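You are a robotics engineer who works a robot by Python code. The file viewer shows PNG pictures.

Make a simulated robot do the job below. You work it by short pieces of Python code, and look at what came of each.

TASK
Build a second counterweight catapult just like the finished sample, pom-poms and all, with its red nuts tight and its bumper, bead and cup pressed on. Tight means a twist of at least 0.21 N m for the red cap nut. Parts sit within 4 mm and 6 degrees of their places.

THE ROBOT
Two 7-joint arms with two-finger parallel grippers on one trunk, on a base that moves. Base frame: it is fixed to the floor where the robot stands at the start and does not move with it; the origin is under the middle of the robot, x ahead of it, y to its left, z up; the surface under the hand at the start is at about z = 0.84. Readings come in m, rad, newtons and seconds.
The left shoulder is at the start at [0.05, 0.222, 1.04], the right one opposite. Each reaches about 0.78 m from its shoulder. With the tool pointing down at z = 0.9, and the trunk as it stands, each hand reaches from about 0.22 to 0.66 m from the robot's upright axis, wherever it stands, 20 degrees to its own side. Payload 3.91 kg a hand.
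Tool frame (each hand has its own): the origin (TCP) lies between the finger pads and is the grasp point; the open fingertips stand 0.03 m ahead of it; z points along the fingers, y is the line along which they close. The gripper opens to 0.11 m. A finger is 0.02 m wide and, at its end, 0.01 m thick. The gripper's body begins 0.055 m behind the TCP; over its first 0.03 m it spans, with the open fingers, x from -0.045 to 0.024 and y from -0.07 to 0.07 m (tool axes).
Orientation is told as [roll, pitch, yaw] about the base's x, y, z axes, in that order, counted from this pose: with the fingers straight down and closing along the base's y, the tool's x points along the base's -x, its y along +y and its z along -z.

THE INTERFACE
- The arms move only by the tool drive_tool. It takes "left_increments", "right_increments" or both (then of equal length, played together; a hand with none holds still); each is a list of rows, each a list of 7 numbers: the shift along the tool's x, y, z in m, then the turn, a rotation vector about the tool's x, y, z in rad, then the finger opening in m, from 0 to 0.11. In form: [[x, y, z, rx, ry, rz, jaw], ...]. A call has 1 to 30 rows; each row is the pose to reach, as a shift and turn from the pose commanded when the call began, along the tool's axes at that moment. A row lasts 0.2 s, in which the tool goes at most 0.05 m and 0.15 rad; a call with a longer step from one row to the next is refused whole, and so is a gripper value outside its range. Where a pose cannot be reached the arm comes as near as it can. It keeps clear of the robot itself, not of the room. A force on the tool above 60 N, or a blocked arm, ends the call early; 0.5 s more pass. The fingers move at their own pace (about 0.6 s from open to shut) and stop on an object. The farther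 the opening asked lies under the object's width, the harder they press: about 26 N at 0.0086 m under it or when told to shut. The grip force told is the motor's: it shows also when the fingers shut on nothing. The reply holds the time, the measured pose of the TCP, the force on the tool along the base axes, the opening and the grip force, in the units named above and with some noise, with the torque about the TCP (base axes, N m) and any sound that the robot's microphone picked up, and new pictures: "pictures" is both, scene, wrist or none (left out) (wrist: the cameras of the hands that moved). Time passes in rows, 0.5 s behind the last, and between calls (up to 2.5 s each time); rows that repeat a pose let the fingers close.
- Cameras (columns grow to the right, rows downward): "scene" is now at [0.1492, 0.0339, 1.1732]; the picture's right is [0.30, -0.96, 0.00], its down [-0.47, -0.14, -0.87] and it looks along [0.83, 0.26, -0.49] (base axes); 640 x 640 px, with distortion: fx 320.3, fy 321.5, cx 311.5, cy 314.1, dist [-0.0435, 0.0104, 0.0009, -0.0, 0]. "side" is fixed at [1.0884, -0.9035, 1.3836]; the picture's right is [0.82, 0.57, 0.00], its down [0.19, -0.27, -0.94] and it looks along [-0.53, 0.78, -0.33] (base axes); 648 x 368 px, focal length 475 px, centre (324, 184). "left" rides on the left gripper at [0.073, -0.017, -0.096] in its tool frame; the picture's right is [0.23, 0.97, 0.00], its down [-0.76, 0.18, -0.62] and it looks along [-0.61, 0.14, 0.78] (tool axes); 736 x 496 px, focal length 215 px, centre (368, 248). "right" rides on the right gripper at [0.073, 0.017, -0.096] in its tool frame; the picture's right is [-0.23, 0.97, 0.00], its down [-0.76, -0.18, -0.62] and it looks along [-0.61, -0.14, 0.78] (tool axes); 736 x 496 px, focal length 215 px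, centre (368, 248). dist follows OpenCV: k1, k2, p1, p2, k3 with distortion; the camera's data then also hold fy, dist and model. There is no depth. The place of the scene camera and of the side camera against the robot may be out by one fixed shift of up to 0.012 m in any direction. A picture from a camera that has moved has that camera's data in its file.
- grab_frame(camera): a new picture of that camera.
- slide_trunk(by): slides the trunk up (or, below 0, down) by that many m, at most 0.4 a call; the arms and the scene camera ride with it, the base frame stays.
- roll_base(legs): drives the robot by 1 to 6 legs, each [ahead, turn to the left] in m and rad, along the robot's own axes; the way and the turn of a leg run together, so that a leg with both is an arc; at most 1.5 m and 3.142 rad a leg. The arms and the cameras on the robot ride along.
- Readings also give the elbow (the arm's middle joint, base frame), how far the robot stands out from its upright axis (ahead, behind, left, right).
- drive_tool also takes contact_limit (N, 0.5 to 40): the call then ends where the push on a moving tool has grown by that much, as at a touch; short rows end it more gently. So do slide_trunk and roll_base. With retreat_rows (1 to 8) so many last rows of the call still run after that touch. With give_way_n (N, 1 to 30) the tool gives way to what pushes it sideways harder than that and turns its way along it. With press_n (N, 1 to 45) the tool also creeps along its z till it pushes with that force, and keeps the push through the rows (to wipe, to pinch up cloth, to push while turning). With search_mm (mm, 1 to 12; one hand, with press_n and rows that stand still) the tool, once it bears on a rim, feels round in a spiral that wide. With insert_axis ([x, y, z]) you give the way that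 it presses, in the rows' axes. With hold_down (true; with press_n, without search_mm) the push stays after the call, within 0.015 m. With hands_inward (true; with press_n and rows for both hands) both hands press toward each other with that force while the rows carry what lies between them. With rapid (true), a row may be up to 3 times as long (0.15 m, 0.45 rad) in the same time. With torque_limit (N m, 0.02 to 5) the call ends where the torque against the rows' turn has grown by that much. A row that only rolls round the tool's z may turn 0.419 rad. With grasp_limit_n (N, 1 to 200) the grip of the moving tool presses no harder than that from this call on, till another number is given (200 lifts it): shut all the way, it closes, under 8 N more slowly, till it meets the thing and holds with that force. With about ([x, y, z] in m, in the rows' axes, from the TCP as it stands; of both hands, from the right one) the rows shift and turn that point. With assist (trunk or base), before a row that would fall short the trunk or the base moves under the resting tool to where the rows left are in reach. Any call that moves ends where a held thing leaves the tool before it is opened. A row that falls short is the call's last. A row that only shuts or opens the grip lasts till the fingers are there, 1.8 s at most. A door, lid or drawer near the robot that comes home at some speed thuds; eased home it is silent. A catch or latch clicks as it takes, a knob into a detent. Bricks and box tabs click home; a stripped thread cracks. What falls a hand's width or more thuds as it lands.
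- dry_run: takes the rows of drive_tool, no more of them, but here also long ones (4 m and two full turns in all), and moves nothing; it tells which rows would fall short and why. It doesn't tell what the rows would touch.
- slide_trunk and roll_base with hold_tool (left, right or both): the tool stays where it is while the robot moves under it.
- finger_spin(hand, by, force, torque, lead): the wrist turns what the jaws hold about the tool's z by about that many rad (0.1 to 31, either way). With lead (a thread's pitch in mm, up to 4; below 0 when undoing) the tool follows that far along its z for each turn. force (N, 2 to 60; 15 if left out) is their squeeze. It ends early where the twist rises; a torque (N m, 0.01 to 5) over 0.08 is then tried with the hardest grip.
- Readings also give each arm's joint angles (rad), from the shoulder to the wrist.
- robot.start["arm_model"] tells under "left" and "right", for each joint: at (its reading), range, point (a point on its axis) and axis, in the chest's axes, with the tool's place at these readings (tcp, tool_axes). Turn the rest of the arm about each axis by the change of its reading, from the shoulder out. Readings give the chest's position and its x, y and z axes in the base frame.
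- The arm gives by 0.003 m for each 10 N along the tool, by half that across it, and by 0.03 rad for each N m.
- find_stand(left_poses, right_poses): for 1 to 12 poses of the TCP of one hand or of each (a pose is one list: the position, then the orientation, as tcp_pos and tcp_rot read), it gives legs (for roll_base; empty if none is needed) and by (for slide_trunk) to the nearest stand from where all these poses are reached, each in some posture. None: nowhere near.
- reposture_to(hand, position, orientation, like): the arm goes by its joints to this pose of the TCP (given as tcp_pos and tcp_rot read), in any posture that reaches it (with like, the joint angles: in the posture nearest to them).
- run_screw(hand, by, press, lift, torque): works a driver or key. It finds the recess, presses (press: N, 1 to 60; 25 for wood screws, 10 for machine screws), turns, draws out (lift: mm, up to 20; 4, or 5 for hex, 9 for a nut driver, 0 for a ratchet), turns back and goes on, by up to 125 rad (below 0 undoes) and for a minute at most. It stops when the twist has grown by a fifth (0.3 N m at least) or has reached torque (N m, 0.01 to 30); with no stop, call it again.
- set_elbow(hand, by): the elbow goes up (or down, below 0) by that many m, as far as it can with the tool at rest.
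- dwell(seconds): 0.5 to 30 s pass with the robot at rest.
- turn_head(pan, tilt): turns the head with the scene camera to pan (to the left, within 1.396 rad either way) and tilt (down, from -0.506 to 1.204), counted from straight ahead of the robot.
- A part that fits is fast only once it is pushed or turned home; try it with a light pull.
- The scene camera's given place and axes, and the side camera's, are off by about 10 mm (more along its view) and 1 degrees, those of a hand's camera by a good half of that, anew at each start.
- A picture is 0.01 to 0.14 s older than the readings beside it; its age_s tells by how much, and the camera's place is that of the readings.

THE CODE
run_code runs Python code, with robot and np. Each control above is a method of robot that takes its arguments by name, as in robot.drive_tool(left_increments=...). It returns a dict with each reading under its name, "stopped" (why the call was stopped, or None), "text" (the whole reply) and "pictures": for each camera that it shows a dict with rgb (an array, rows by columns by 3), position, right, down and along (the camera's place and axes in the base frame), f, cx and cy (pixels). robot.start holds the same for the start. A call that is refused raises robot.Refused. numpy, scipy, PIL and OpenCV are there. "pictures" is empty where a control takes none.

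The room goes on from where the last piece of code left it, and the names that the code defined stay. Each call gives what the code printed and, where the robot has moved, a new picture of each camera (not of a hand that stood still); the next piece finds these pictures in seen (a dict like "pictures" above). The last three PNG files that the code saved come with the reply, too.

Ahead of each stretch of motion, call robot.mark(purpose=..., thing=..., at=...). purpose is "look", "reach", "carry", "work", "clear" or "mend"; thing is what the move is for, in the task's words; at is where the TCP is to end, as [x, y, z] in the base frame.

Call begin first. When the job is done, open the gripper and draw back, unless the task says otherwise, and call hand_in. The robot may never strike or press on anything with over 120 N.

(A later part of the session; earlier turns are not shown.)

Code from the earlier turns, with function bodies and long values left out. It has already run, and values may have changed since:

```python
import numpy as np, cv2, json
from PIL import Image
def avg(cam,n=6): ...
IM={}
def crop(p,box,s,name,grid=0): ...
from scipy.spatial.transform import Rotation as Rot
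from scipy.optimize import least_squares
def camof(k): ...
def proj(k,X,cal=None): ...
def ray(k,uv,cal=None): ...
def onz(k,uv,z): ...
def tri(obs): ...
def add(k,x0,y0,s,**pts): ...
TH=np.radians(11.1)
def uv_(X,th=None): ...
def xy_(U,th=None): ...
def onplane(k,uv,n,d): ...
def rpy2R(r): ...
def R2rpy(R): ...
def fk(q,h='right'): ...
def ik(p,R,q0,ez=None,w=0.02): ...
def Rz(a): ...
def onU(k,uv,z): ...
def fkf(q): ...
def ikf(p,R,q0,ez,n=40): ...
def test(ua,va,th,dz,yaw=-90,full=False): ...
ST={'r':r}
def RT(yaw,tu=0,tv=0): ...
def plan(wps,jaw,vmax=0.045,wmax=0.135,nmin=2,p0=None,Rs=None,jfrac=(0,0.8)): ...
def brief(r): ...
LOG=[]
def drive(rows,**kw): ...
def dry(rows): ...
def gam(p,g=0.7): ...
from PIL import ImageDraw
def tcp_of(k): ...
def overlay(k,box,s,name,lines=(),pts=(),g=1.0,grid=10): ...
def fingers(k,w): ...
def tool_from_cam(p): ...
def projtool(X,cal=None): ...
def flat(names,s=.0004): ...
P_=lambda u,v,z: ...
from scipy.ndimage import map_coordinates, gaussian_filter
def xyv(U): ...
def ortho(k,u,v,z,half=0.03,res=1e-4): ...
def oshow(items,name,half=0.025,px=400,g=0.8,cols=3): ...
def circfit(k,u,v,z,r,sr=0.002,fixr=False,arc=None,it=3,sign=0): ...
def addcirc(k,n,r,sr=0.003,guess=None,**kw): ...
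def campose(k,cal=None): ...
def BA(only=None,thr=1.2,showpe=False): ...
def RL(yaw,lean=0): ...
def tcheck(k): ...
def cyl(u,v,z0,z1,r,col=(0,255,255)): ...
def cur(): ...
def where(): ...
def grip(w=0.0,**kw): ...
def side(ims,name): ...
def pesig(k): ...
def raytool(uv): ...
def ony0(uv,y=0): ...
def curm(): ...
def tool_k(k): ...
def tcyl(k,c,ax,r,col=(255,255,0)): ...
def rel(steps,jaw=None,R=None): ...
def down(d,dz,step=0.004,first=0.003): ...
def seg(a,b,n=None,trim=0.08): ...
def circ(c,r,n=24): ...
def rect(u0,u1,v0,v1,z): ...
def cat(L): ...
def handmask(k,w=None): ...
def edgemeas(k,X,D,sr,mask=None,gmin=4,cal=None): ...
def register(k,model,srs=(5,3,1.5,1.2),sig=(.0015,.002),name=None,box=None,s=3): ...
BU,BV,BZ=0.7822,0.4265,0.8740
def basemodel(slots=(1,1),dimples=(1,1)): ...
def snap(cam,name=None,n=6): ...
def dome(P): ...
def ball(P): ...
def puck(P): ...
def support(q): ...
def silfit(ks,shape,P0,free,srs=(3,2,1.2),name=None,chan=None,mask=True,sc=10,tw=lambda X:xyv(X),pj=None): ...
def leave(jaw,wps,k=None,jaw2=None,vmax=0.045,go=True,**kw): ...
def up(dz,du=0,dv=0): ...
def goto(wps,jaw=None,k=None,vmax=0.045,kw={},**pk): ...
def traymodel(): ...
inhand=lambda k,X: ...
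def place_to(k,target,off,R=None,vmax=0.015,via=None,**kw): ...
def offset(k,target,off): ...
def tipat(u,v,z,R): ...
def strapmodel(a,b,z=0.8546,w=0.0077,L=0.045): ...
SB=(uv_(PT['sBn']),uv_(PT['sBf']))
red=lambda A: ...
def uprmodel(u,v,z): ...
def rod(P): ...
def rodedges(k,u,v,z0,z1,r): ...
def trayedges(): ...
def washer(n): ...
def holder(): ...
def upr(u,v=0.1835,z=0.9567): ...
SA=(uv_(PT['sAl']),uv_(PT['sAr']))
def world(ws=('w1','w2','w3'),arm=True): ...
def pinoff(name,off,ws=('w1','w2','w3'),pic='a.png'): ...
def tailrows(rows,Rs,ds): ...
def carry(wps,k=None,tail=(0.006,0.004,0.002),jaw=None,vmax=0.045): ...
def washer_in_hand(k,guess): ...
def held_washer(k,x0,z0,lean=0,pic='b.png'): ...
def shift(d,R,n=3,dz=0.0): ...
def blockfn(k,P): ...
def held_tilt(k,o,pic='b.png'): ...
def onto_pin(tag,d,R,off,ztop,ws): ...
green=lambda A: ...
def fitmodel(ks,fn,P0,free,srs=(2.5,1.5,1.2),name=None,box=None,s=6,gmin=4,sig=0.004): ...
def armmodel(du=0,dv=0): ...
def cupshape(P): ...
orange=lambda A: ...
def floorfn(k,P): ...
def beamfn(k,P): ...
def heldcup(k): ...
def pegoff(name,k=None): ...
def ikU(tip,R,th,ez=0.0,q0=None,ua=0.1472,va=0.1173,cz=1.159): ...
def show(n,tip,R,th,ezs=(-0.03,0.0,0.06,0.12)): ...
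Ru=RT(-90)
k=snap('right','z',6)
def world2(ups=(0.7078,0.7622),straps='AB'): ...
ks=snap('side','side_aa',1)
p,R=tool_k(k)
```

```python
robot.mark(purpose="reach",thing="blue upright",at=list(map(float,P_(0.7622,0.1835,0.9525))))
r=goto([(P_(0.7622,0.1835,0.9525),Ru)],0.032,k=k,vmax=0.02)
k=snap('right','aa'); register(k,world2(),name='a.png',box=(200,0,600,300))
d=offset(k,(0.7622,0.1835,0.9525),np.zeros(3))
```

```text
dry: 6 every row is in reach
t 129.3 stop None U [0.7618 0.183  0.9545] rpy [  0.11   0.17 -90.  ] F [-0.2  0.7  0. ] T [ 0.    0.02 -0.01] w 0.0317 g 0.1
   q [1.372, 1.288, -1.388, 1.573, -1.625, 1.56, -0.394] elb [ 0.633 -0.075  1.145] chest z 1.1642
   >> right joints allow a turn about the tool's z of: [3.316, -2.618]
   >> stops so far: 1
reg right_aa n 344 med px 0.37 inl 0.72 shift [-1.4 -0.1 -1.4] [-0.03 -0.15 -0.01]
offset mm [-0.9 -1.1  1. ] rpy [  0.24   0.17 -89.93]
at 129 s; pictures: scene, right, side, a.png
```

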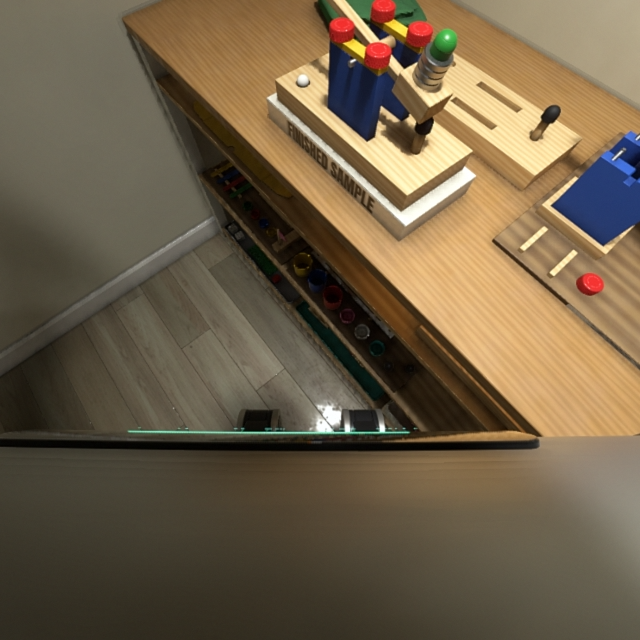

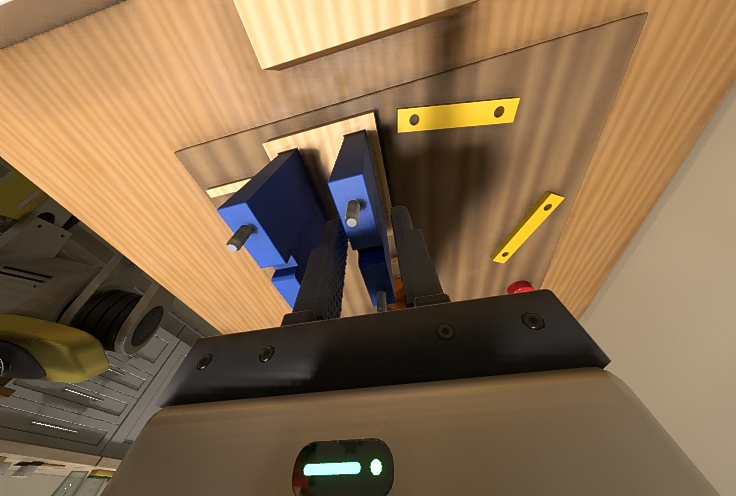

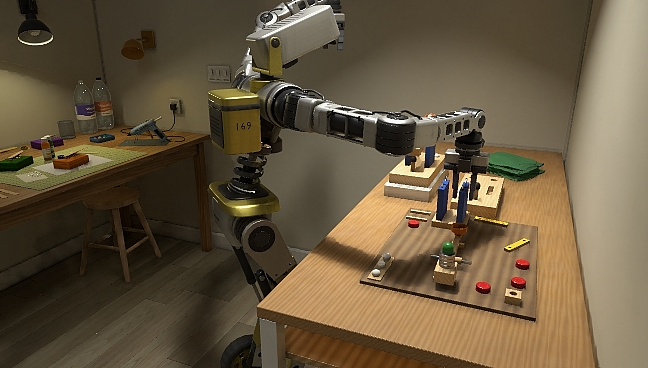

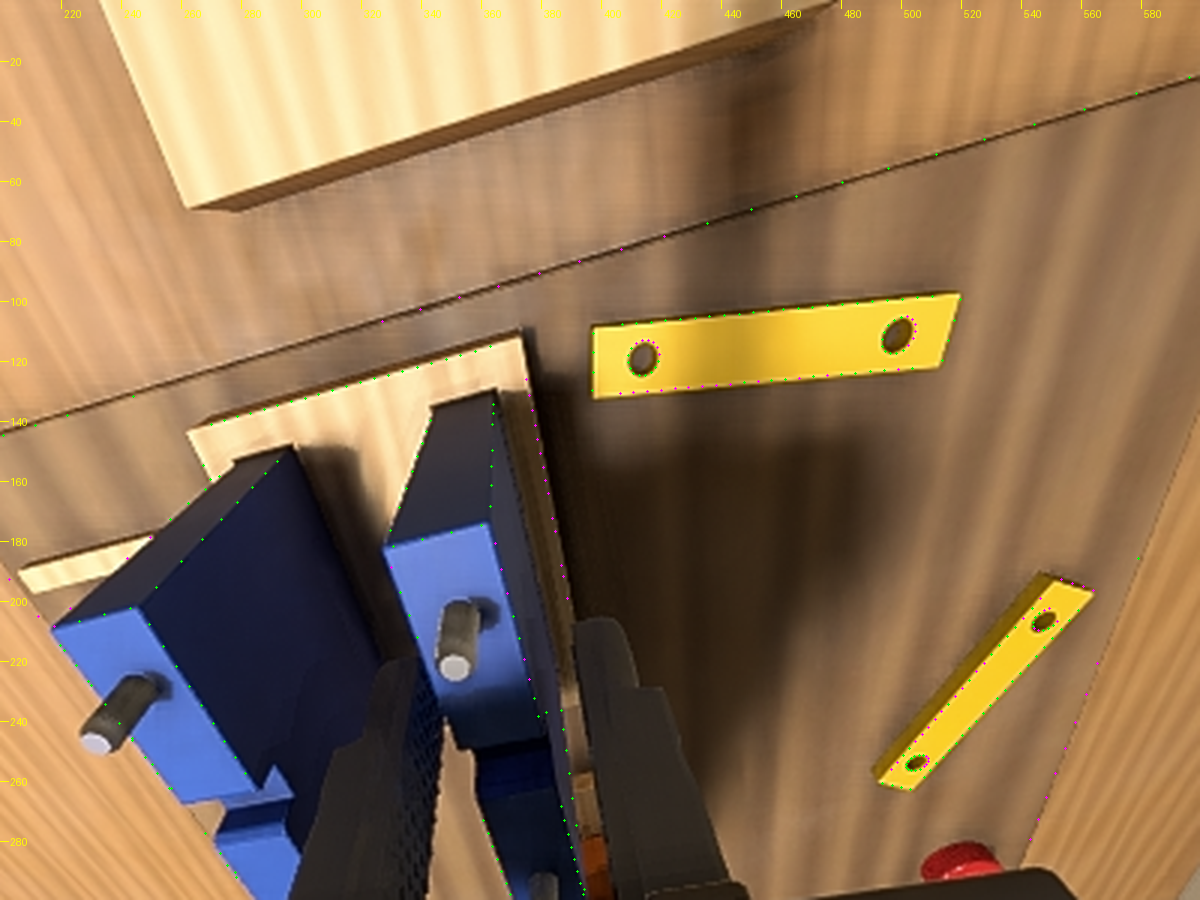

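```python
rows=rel([(0.0007,0.0009,0)]*2,jaw=0.0,R=Ru)
r=drive(rows)
k=snap('right','ab'); register(k,world2(ups=(0.7078,)),name='a.png',box=(200,0,600,330))
d=offset(k,(0.7622,0.1835,0.9525),np.zeros(3))
```

```text
t 129.8 stop None U [0.7606 0.1842 0.9533] rpy [  0.11   0.17 -90.  ] F [-0.4 -0.7  0.3] T [0.03 0.05 0.04] w 0.0158 g 25.8
   q [1.372, 1.285, -1.388, 1.569, -1.627, 1.56, -0.394] elb [ 0.634 -0.074  1.148] chest z 1.1642
   >> right joints allow a turn about the tool's z of: [3.316, -2.618]
   >> stops so far: 1
reg right_ab n 278 med px 0.39 inl 0.78 shift [-0.   2.  -1.6] [-0.03 -0.08  0.04]
offset mm [-0.9  0.8  0.6] rpy [  0.19   0.13 -89.87]
at 130 s; pictures: scene, right, side, a.png
```

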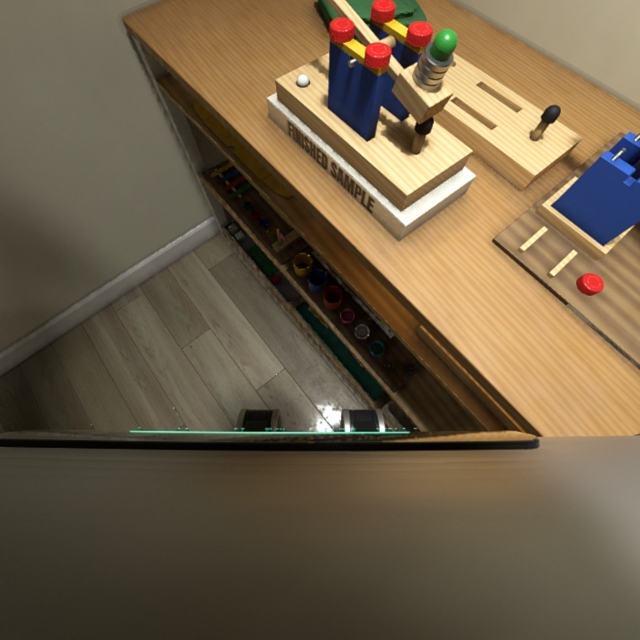

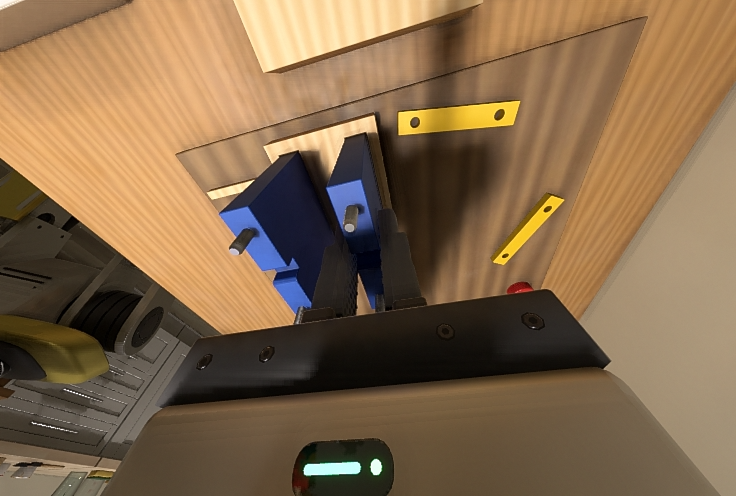

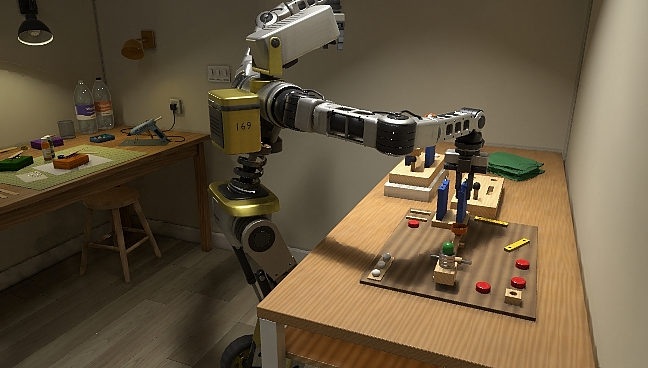

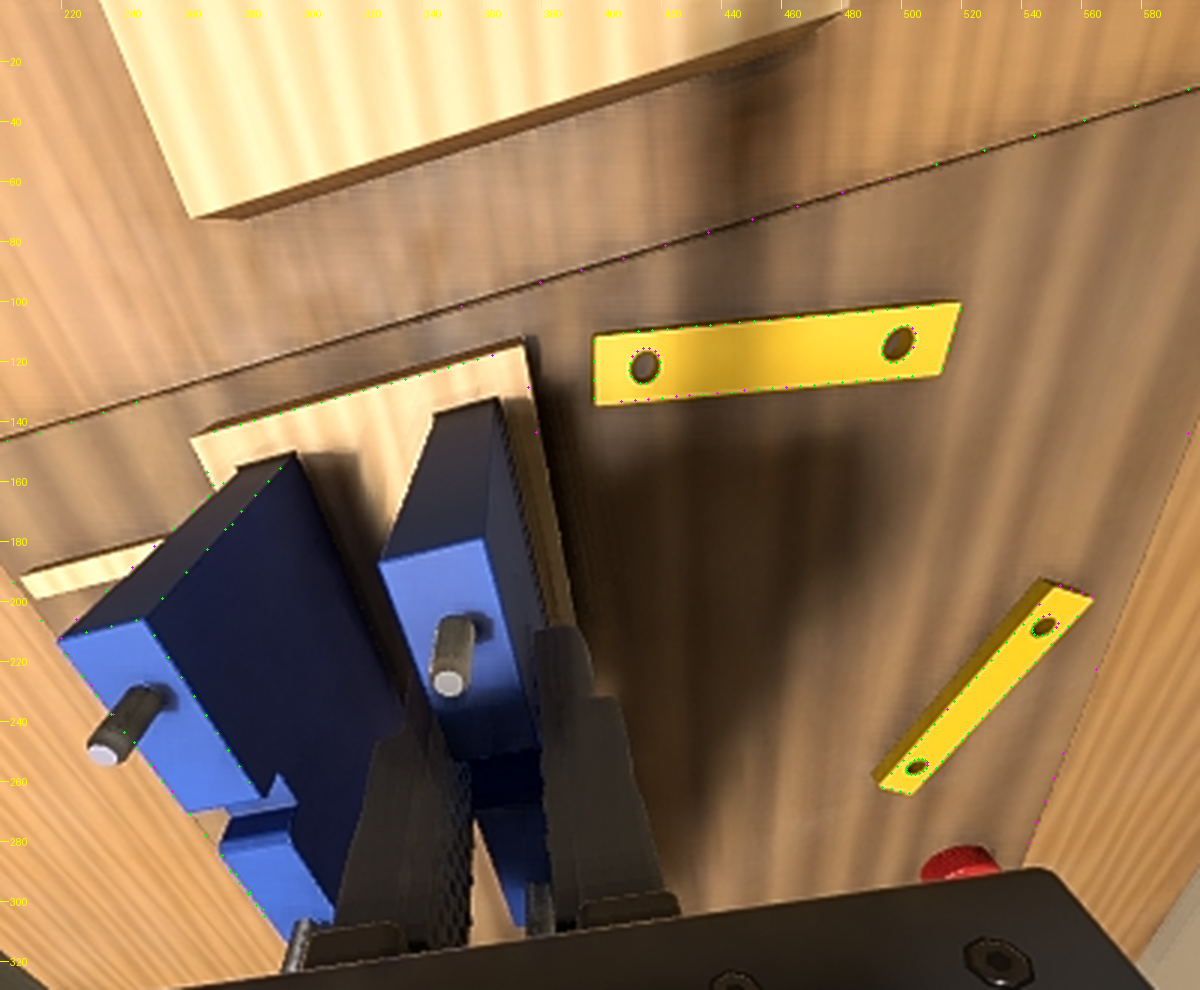

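```python
ax=np.array([0.1472,0.1173]); dth=np.radians(23.5)
tg=np.array([0.8161,0.4245]); c,s=np.cos(-dth),np.sin(-dth); pre=ax+np.array([[c,-s],[s,c]])@(tg-ax); print(pre)
print(uv_(np.r_[ST['r']['robot x, y, heading'][:2],0]),np.degrees(ST['r']['robot x, y, heading'][2]-TH))
robot.mark(purpose="carry",thing="blue upright",at=list(map(float,P_(0.8161,0.4265,0.961))))
p0,Rs=tool_k(k)
rows=plan([(p0+[0,0,0.030],Rs),(p0+xyv((0.03,-0.010,0.052)),RT(-95)),(P_(pre[0],pre[1],1.008),RT(-113.5))],0.0,p0=p0,Rs=Rs,vmax=0.03)
print(np.round(np.array(rows),4))
d=dry(rows)
```

```text
[0.8831 0.1323]
[0.1472 0.1173 0.    ] 51.52428700779898
[[ 0.      0.     -0.0099  0.      0.      0.      0.    ]
 [-0.      0.0004 -0.0321  0.     -0.      0.0009  0.    ]
 [-0.0071  0.0221 -0.0499  0.0027 -0.002   0.0647  0.    ]
 [-0.0175  0.0496 -0.0531  0.0031 -0.0026  0.1527  0.    ]
 [-0.0295  0.0767 -0.0541  0.0031 -0.0027  0.246   0.    ]
 [-0.0412  0.1007 -0.0545  0.0029 -0.0028  0.3331  0.    ]
 [-0.0489  0.1157 -0.0546  0.0028 -0.0028  0.3891  0.    ]
 [-0.0521  0.1218 -0.0546  0.0027 -0.0029  0.4125  0.    ]]
dry: 8 every row is in reach
at 130 s; pictures: scene, side
```

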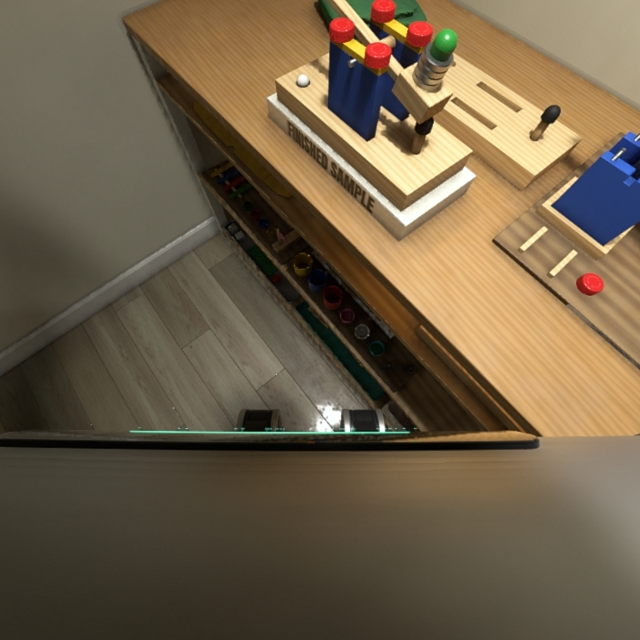

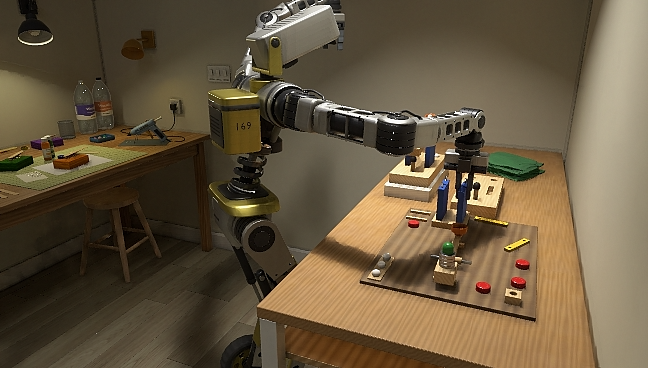

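```python
def liftrows(Rs,zs,jaw):
    upv=Rs.T@np.array([0,0,1.]); return [list(map(float,np.r_[upv*z,0,0,0,jaw])) for z in zs]
rows2=liftrows(Rs,[0.004,0.012,0.024],0.0)+[[0,0.0004,-0.038,0,0,0.0009,0.0]]+rows[2:]
rows2[4][1]=0.019
r=drive(rows2)
k=snap('right','ac'); register(k,world2(ups=(0.7078,)),name='a.png',box=(100,0,700,330),s=2)
d=offset(k,(pre[0],pre[1],1.008),np.zeros(3))
```

```text
t 132.2 stop None U [0.8843 0.1321 1.0068] rpy [  -0.23   -0.23 -113.66] F [ 0.4  0.3 -0.8] T [-0.04  0.03  0.  ] w 0.0158 g 25.6
   q [1.555, 1.115, -1.391, 0.874, -1.681, 1.698, -0.508] elb [ 0.645 -0.024  1.163] chest z 1.1636
   >> right joints allow a turn about the tool's z of: [3.491, -2.443]
   >> stops so far: 1
reg right_ac n 347 med px 0.32 inl 0.84 shift [-0.2 -0.5 -0.7] [ 0.   -0.01  0.12]
offset mm [ 0.8 -0.3 -0.7] rpy [  -0.25   -0.29 -113.45]
at 132 s; pictures: scene, right, side, a.png
```

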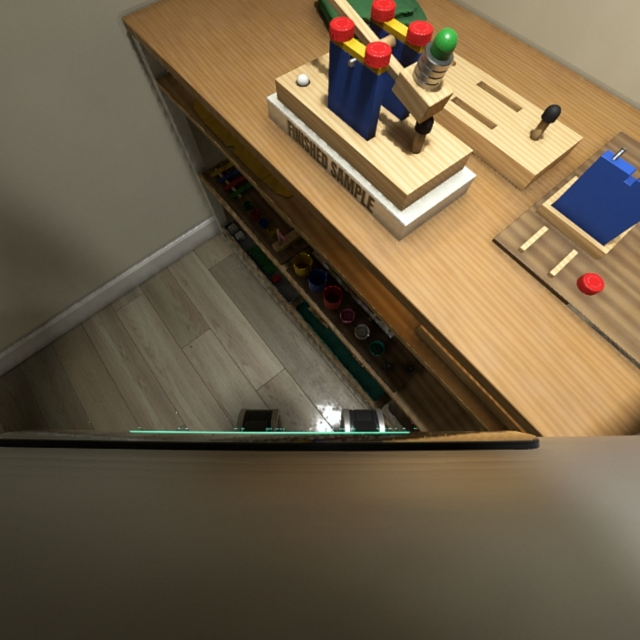

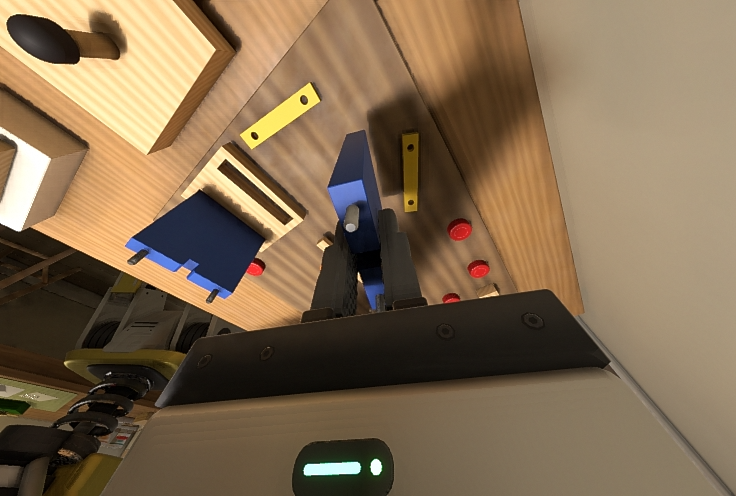

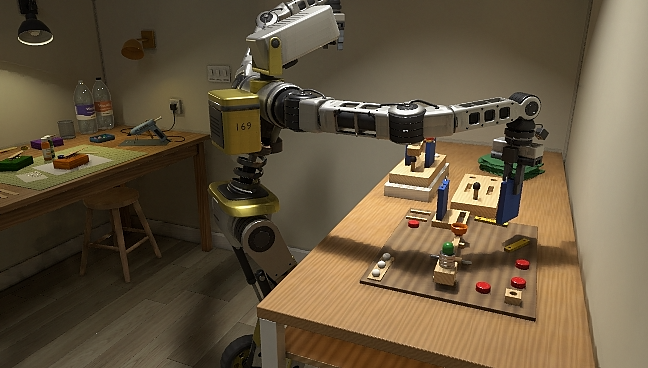

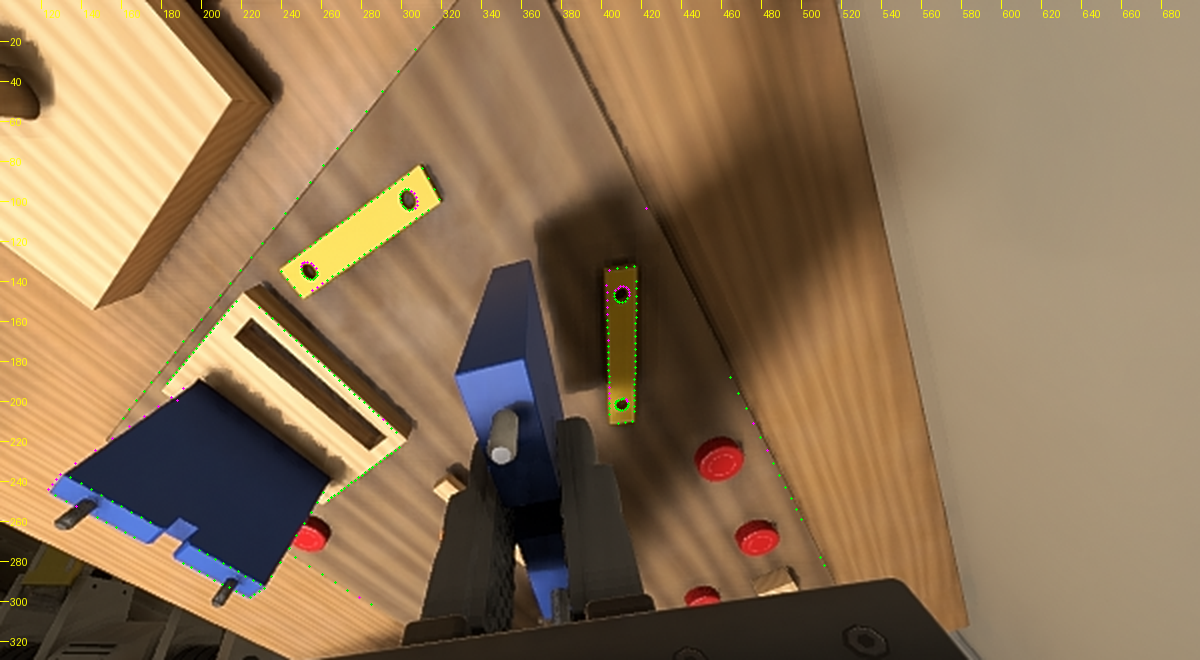

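```python
r=robot.roll_base(legs=[[0,float(dth)]]); ST['r']=r; LOG.append(r); brief(r)
print(uv_(np.r_[r['robot x, y, heading'][:2],0]),np.degrees(r['robot x, y, heading'][2]-TH))
k=snap('right','ad'); where()
Image.fromarray(IM[k]['rgb']).resize((1472,992),Image.LANCZOS).save('a.png')
```

```text
t 134.2 stop None U [0.8227 0.4136 1.0061] rpy [ -0.29  -0.11 -91.03] F [-0.6  0.5 -1.8] T [0.   0.02 0.01] w 0.0158 g 25.8
   q [1.555, 1.117, -1.389, 0.874, -1.682, 1.7, -0.51] elb [0.662 0.177 1.164] chest z 1.1636
   >> stops so far: 1
[0.1452 0.12   0.    ] 73.98423257692725
true tcp [0.822  0.4128 1.0083] tip [0.8218 0.4127 0.9783] rpy [ -0.33  -0.3  -90.94]
at 134 s; pictures: scene, right, left, side, a.png
```

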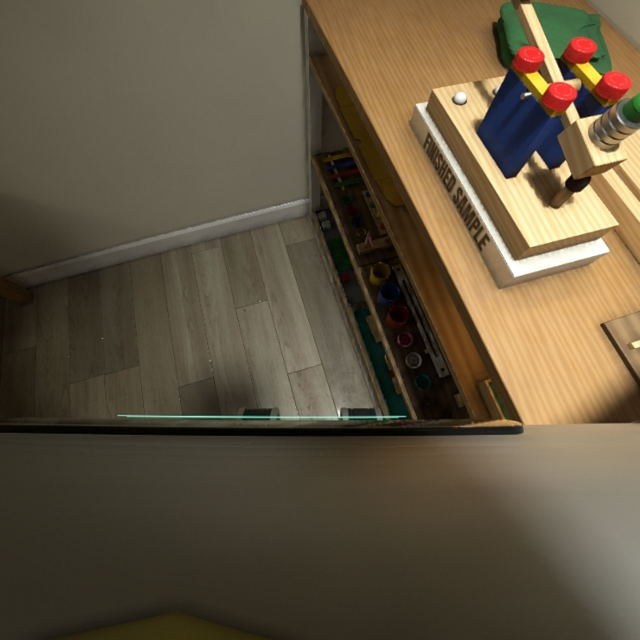

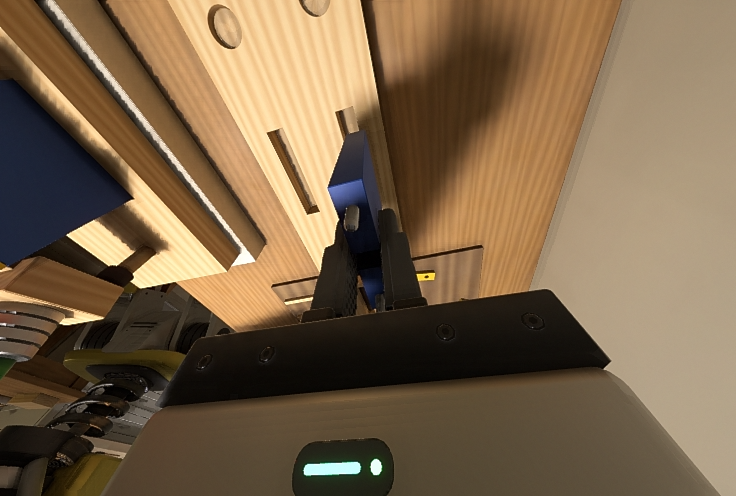

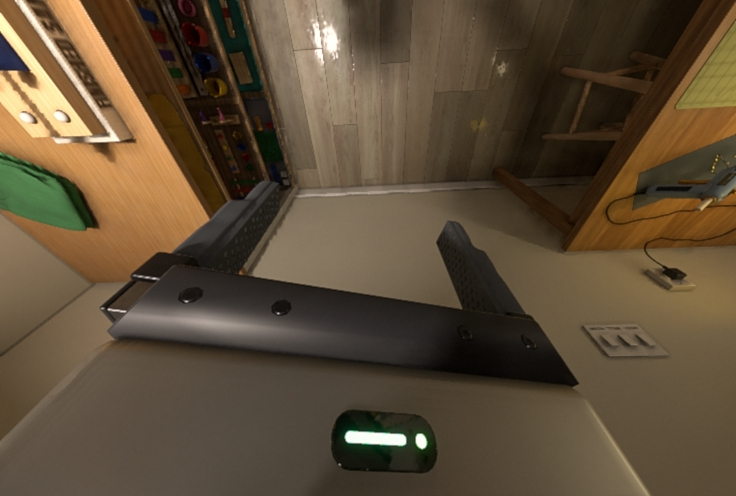

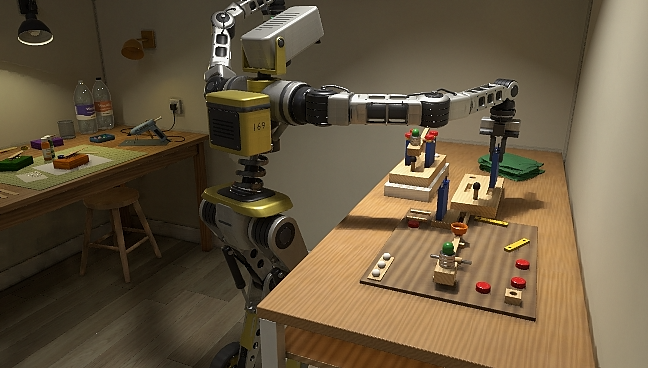

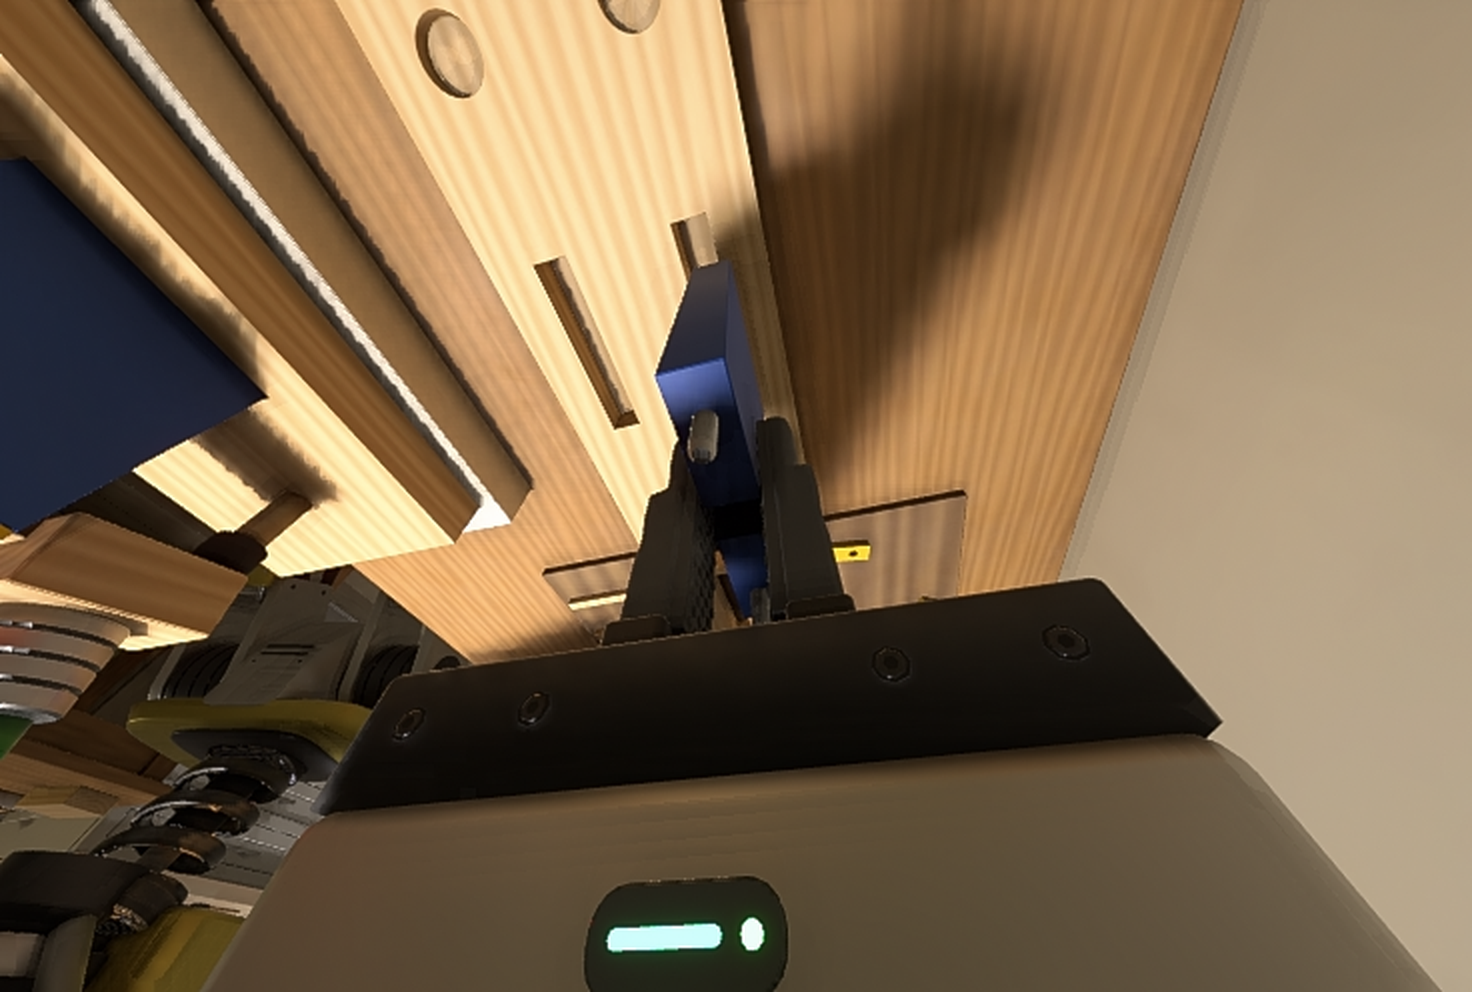

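```python
def held_mask(k,Xs):
    m=handmask0(k)
    for X in Xs: cv2.fillConvexPoly(m,cv2.convexHull(projtool(X).astype(np.int32)),1)
    return m
if 'handmask0' not in globals(): handmask0=handmask
HELD=[]
def handmask(k,w=None): return held_mask(k,HELD)
# upright in tool frame: P=(x0,y0,ztop,rx,ry,rz,hw,hl,H)
def upr_t(P):
    x0,y0,zt,rx,ry,rz,hw,hl,H=P; Q=Rot.from_rotvec([rx,ry,rz]).as_matrix(); o=np.array([x0,y0,zt])
    T=lambda X:np.array(X)@Q.T+o
    L=[seg(T((hl,-hw,0)),T((hl,hw,0)),n=12),seg(T((hl,-hw,H)),T((hl,hw,H)),n=8)]
    for s in (-1,1):
        L.append(seg(T((hl,s*hw,0)),T((hl,s*hw,H)),n=24))
        L.append(seg(T((hl,s*hw,0)),T((0.024,s*hw,0)),n=12))
    L.append(seg(T((hl,hw,H)),T((-0.012,hw,H)),n=16))
    return L
def fit_inhand(ks,fn,P0,free,sig,srs=(3,2,1.2),name=None,box=(310,110,410,270),sc=6,gmin=3):
    P=np.array(P0,float); free=list(free); x0=P[free].copy(); sig=np.array(sig,float)[free]
    for sr in srs:
        M=[]
        for kk in ks:
            X,D=cat(fn(P)); q=projtool(X); t=projtool(X+D*1e-4)-q; t/=np.linalg.norm(t,axis=1)[:,None]; n=np.c_[-t[:,1],t[:,0]]
            s=np.arange(-sr-1,sr+1.01,.125); A=IM[kk]['rgb'].astype(np.float32)
            S=0
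            for o in (-1,0,1):
                g=(q[:,None]+s[None,:,None]*n[:,None]+o*t[:,None]).astype(np.float32); S=S+cv2.remap(A,g[...,0],g[...,1],cv2.INTER_CUBIC)/3
            G=np.linalg.norm(np.gradient(gaussian_filter(S,(0,3,0),mode='nearest'),axis=1)*8,axis=2)
            j=G[:,8:-8].argmax(1)+8; ok=(j>8)&(j<len(s)-9)&(G[np.arange(len(j)),j]>gmin)
            M.append((ok,n,q+s[j][:,None]*n))
        def f(x):
            Q=P.copy(); Q[free]=x; q=projtool(cat(fn(Q))[0])
            return np.concatenate([((q-m)*n).sum(1)[ok] for ok,n,m in M]+[(x-x0)/sig*.3])
        so=least_squares(f,P[free],loss='cauchy',f_scale=.4,x_scale=.001); P[free]=so.x
    print('inhand',np.round(P,5),'med',round(float(np.median(np.abs(so.fun))),2),'n',len(so.fun))
    if name:
        T=[]
        for kk in ks:
            im=crop(gam(IM[kk],.6),box,sc,None,10); dr=ImageDraw.Draw(im)
            for x in (projtool(cat(fn(P))[0])+.5-box[:2])*sc: dr.ellipse([x[0]-1.2,x[1]-1.2,x[0]+1.2,x[1]+1.2],fill=(0,255,0))
            T.append(im)
        side(T,name)
    return P
U0=[-0.0008,0,-0.0036,0,0,0,0.0079,0.045,0.110]; SG=[.001,.0005,.001,.01,.01,.01,.0003,.0002,.002]
PU=fit_inhand(['right_ac','right_ad'],upr_t,U0,range(9),SG,name='b.png')
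HELD[:]=[np.array([(x,y,z) for x in (-.047,.047) for y in (-.0095,.0095) for z in (-.005,.109)])]
register(k,cat([basemodel(),trayedges()]) if False else basemodel(),sig=(.003,.004),name='a.png',box=(160,0,460,300),s=4)
d=offset(k,(0.8161,0.4265,1.008),np.zeros(3))
```

```text
inhand [-0.0009  0.     -0.0033 -0.0017 -0.0028 -0.0005  0.0078  0.045   0.1092] med 0.07 n 211
reg right_ad n 197 med px 0.09 inl 0.93 shift [ 0.7  1.2 -1.5] [ 0.07 -0.11  0.11]
offset mm [  6.8 -12.4  -1.4] rpy [ -0.22  -0.22 -90.83]
at 134 s; pictures: b.png, a.png
```

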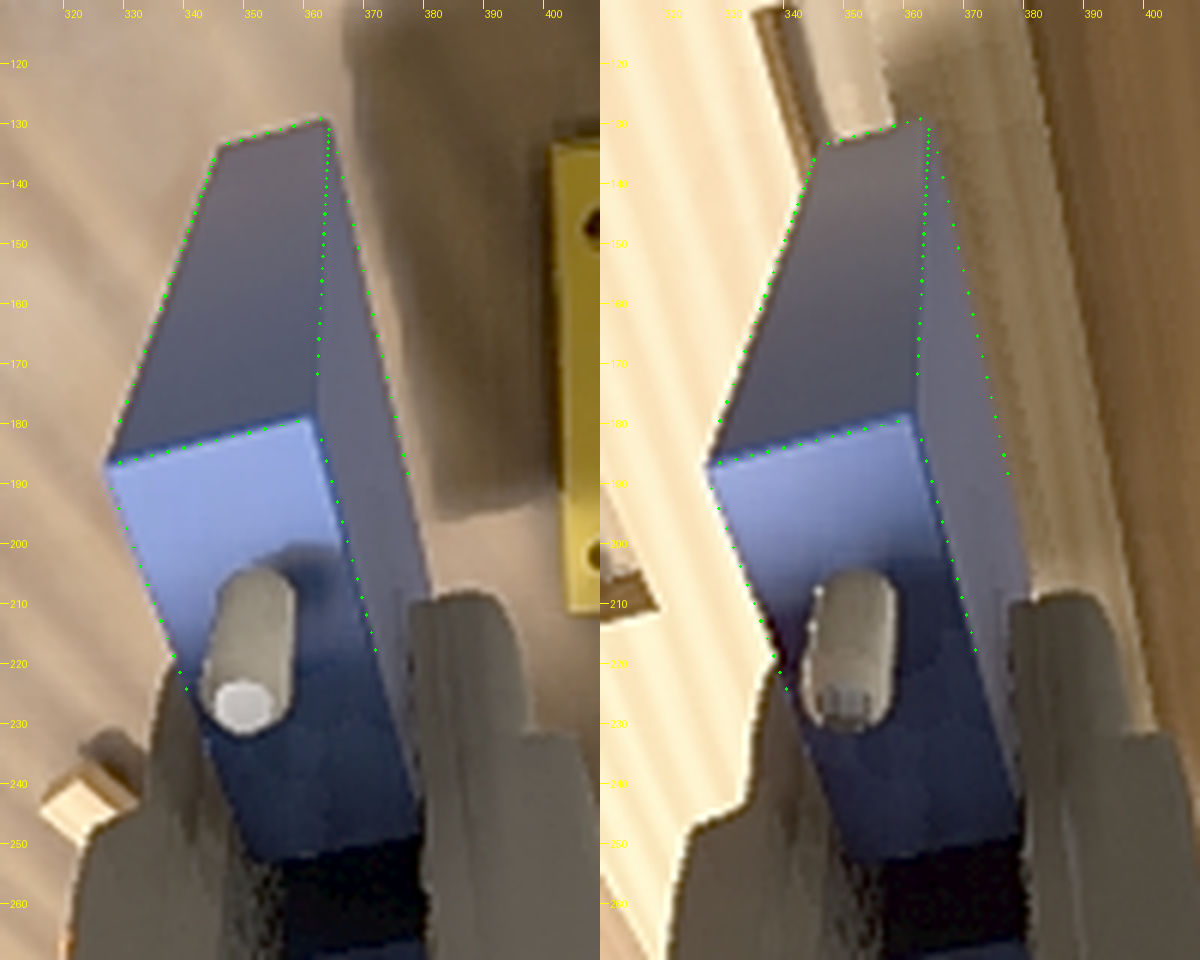

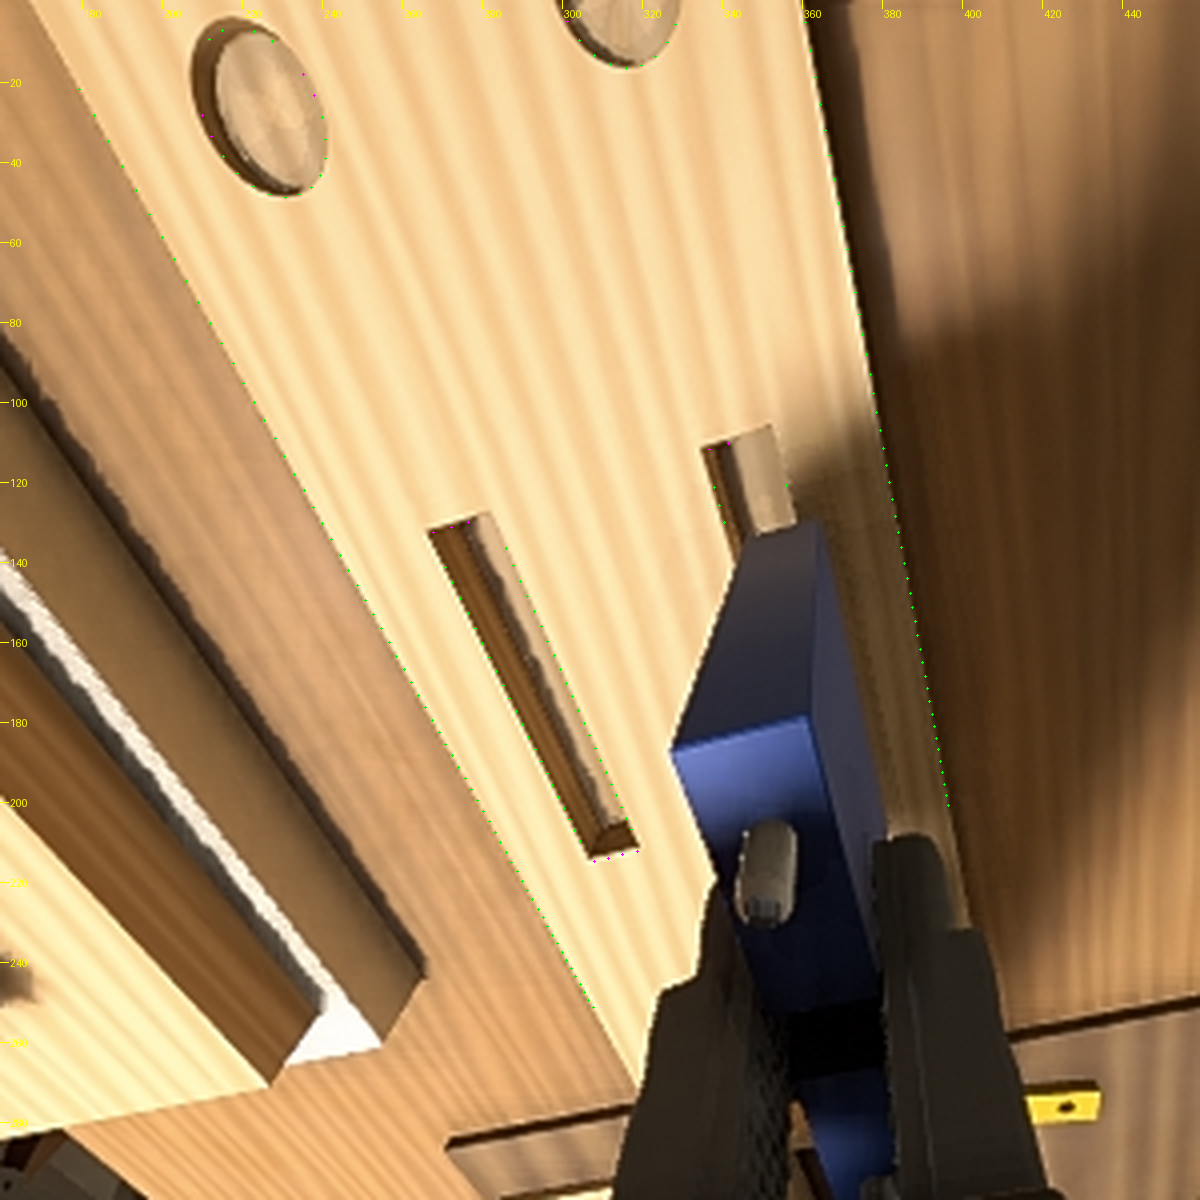

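```python
def upr_off(P):
    Q=Rot.from_rotvec(P[3:6]).as_matrix(); return P[:3]+Q@np.array([0,0,P[8]]),Q
offU,QU=upr_off(PU); print(offU)
RU=RT(-90)@QU.T
slot=np.array([BU+0.0339,BV,BZ])
def uerr(k,slot,dz=0):
    p,R=tool_k(k); d=uv_(p+R@offU)-slot; e=np.degrees(R2rpy(Rz(-TH)@R@QU)); print('foot offset mm',np.round(d*1e3,2),'rpy',np.round(e,2)); return d,e
r=carry([(xyv(slot+[0,0,0.003])-RU@offU,RU)],k=k,tail=(0.004,0.002),vmax=0.012)
k=snap('right','ae'); register(k,basemodel(),sig=(.003,.004),name='a.png',box=(240,20,420,220),s=6)
d,e=uerr(k,slot)
```

```text
[-0.0012  0.0002  0.1059]
dry: 5 every row is in reach
t 135.7 stop None U [0.8152 0.4277 0.9824] rpy [ -0.11   0.23 -90.34] F [ 0.3 -0.1 -1.3] T [-0.01 -0.01 -0.03] w 0.0158 g 25.9
   q [1.499, 1.094, -1.391, 0.881, -1.667, 1.637, -0.494] elb [0.66  0.184 1.155] chest z 1.1636
   >> right joints allow a turn about the tool's z of: [3.491, -2.443]
   >> stops so far: 1
reg right_ae n 180 med px 0.09 inl 0.94 shift [ 0.2  0.4 -1. ] [ 0.11 -0.1   0.22]
foot offset mm [-0.07  0.34  3.55] rpy [  0.09   0.05 -90.04]
at 136 s; pictures: scene, right, side, a.png
```

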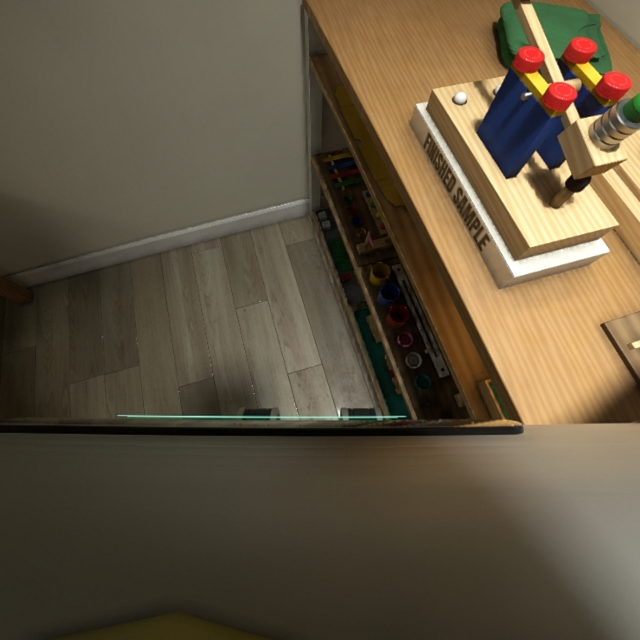

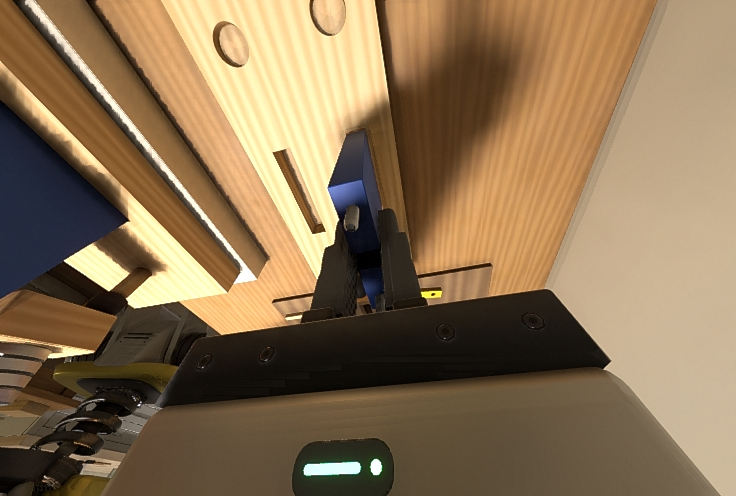

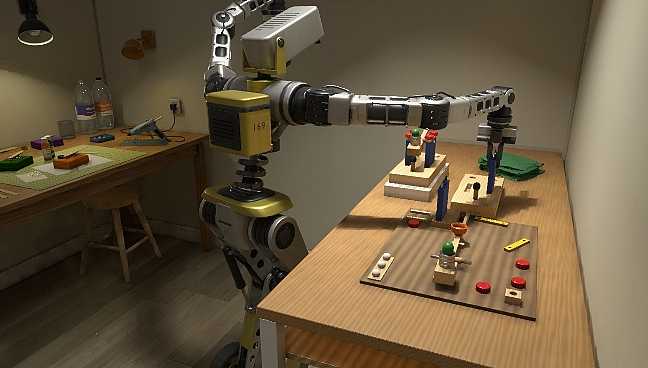

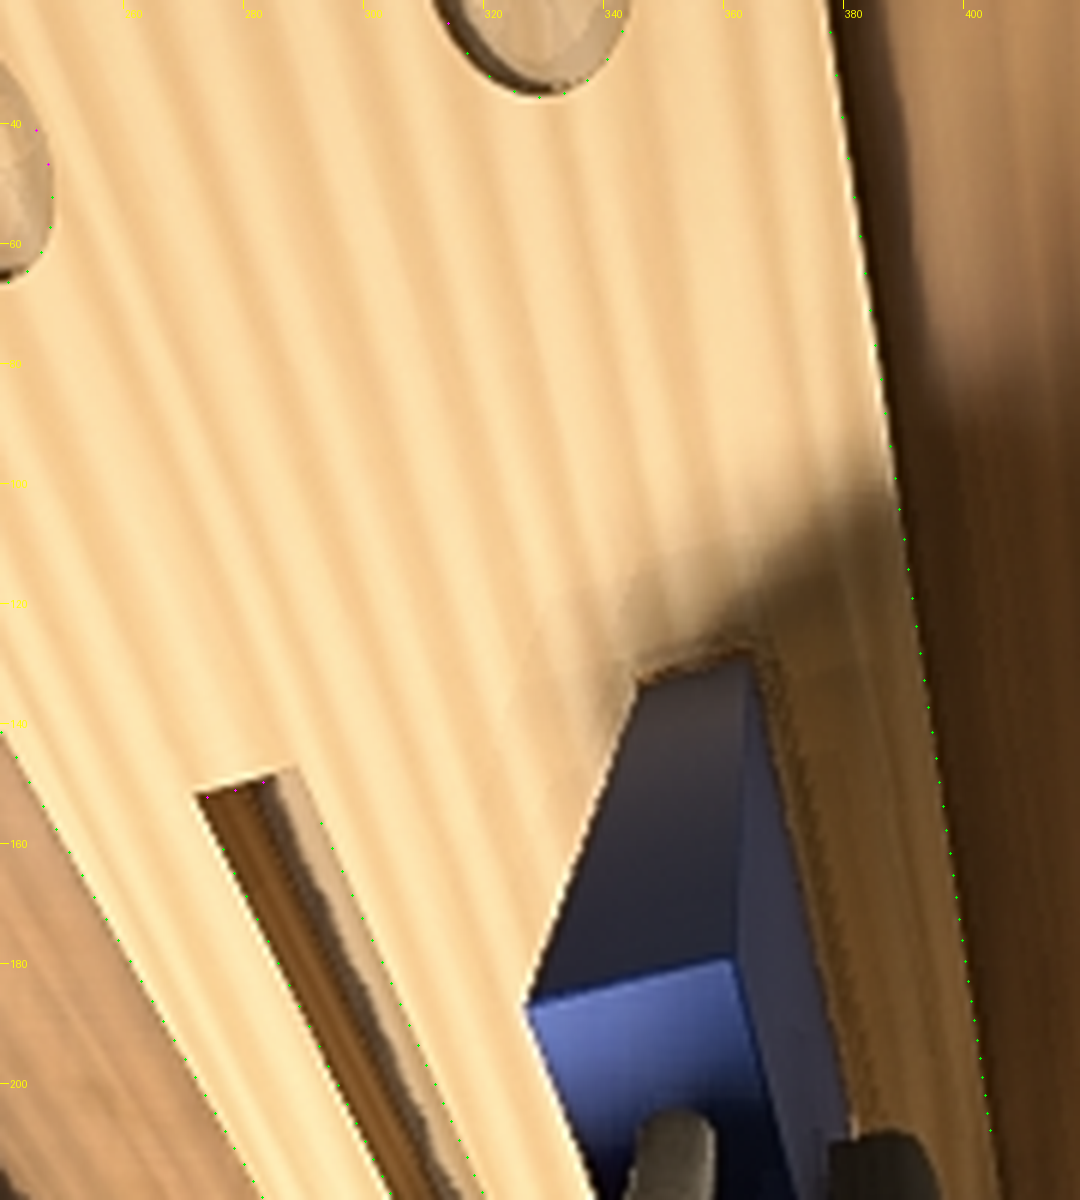

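```python
r=drive(rel(down((0.0,-0.0003),0.028,step=0.0045,first=0.002),R=RU),contact_limit=6)
k=snap('right','af'); register(k,basemodel(slots=(1,0)),sig=(.003,.004),name='a.png',box=(220,20,440,260),s=5)
d,e=uerr(k,slot)
```

```text
t 137.8 stop stopped in row 7 (right hand): the force on the tool changed by as much as was asked; the commanded pose now lies on the row's line, as far along as the tool got U [0.8158 0.4275 0.9605] rpy [ -0.11   0.23 -90.34] F [ 0.7 -0.5  1. ] T [ 0.03 -0.02 -0.02] w 0.0158 g 26.2
   q [1.447, 1.094, -1.393, 0.878, -1.655, 1.585, -0.496] elb [0.659 0.18  1.148] chest z 1.1635
   >> right joints allow a turn about the tool's z of: [3.491, -2.443]
   >> stops so far: 1
   >> stopped in row 7 (right hand): the force on the tool changed by as much as was asked; the commanded pose now lies on the row's line, as far along as the tool got
reg right_af n 173 med px 0.09 inl 0.94 shift [-0.6  1.5 -2. ] [ 0.1  -0.09  0.13]
foot offset mm [ -0.19   0.13 -19.44] rpy [  0.1    0.05 -90.  ]
at 138 s; pictures: scene, right, side, a.png
```

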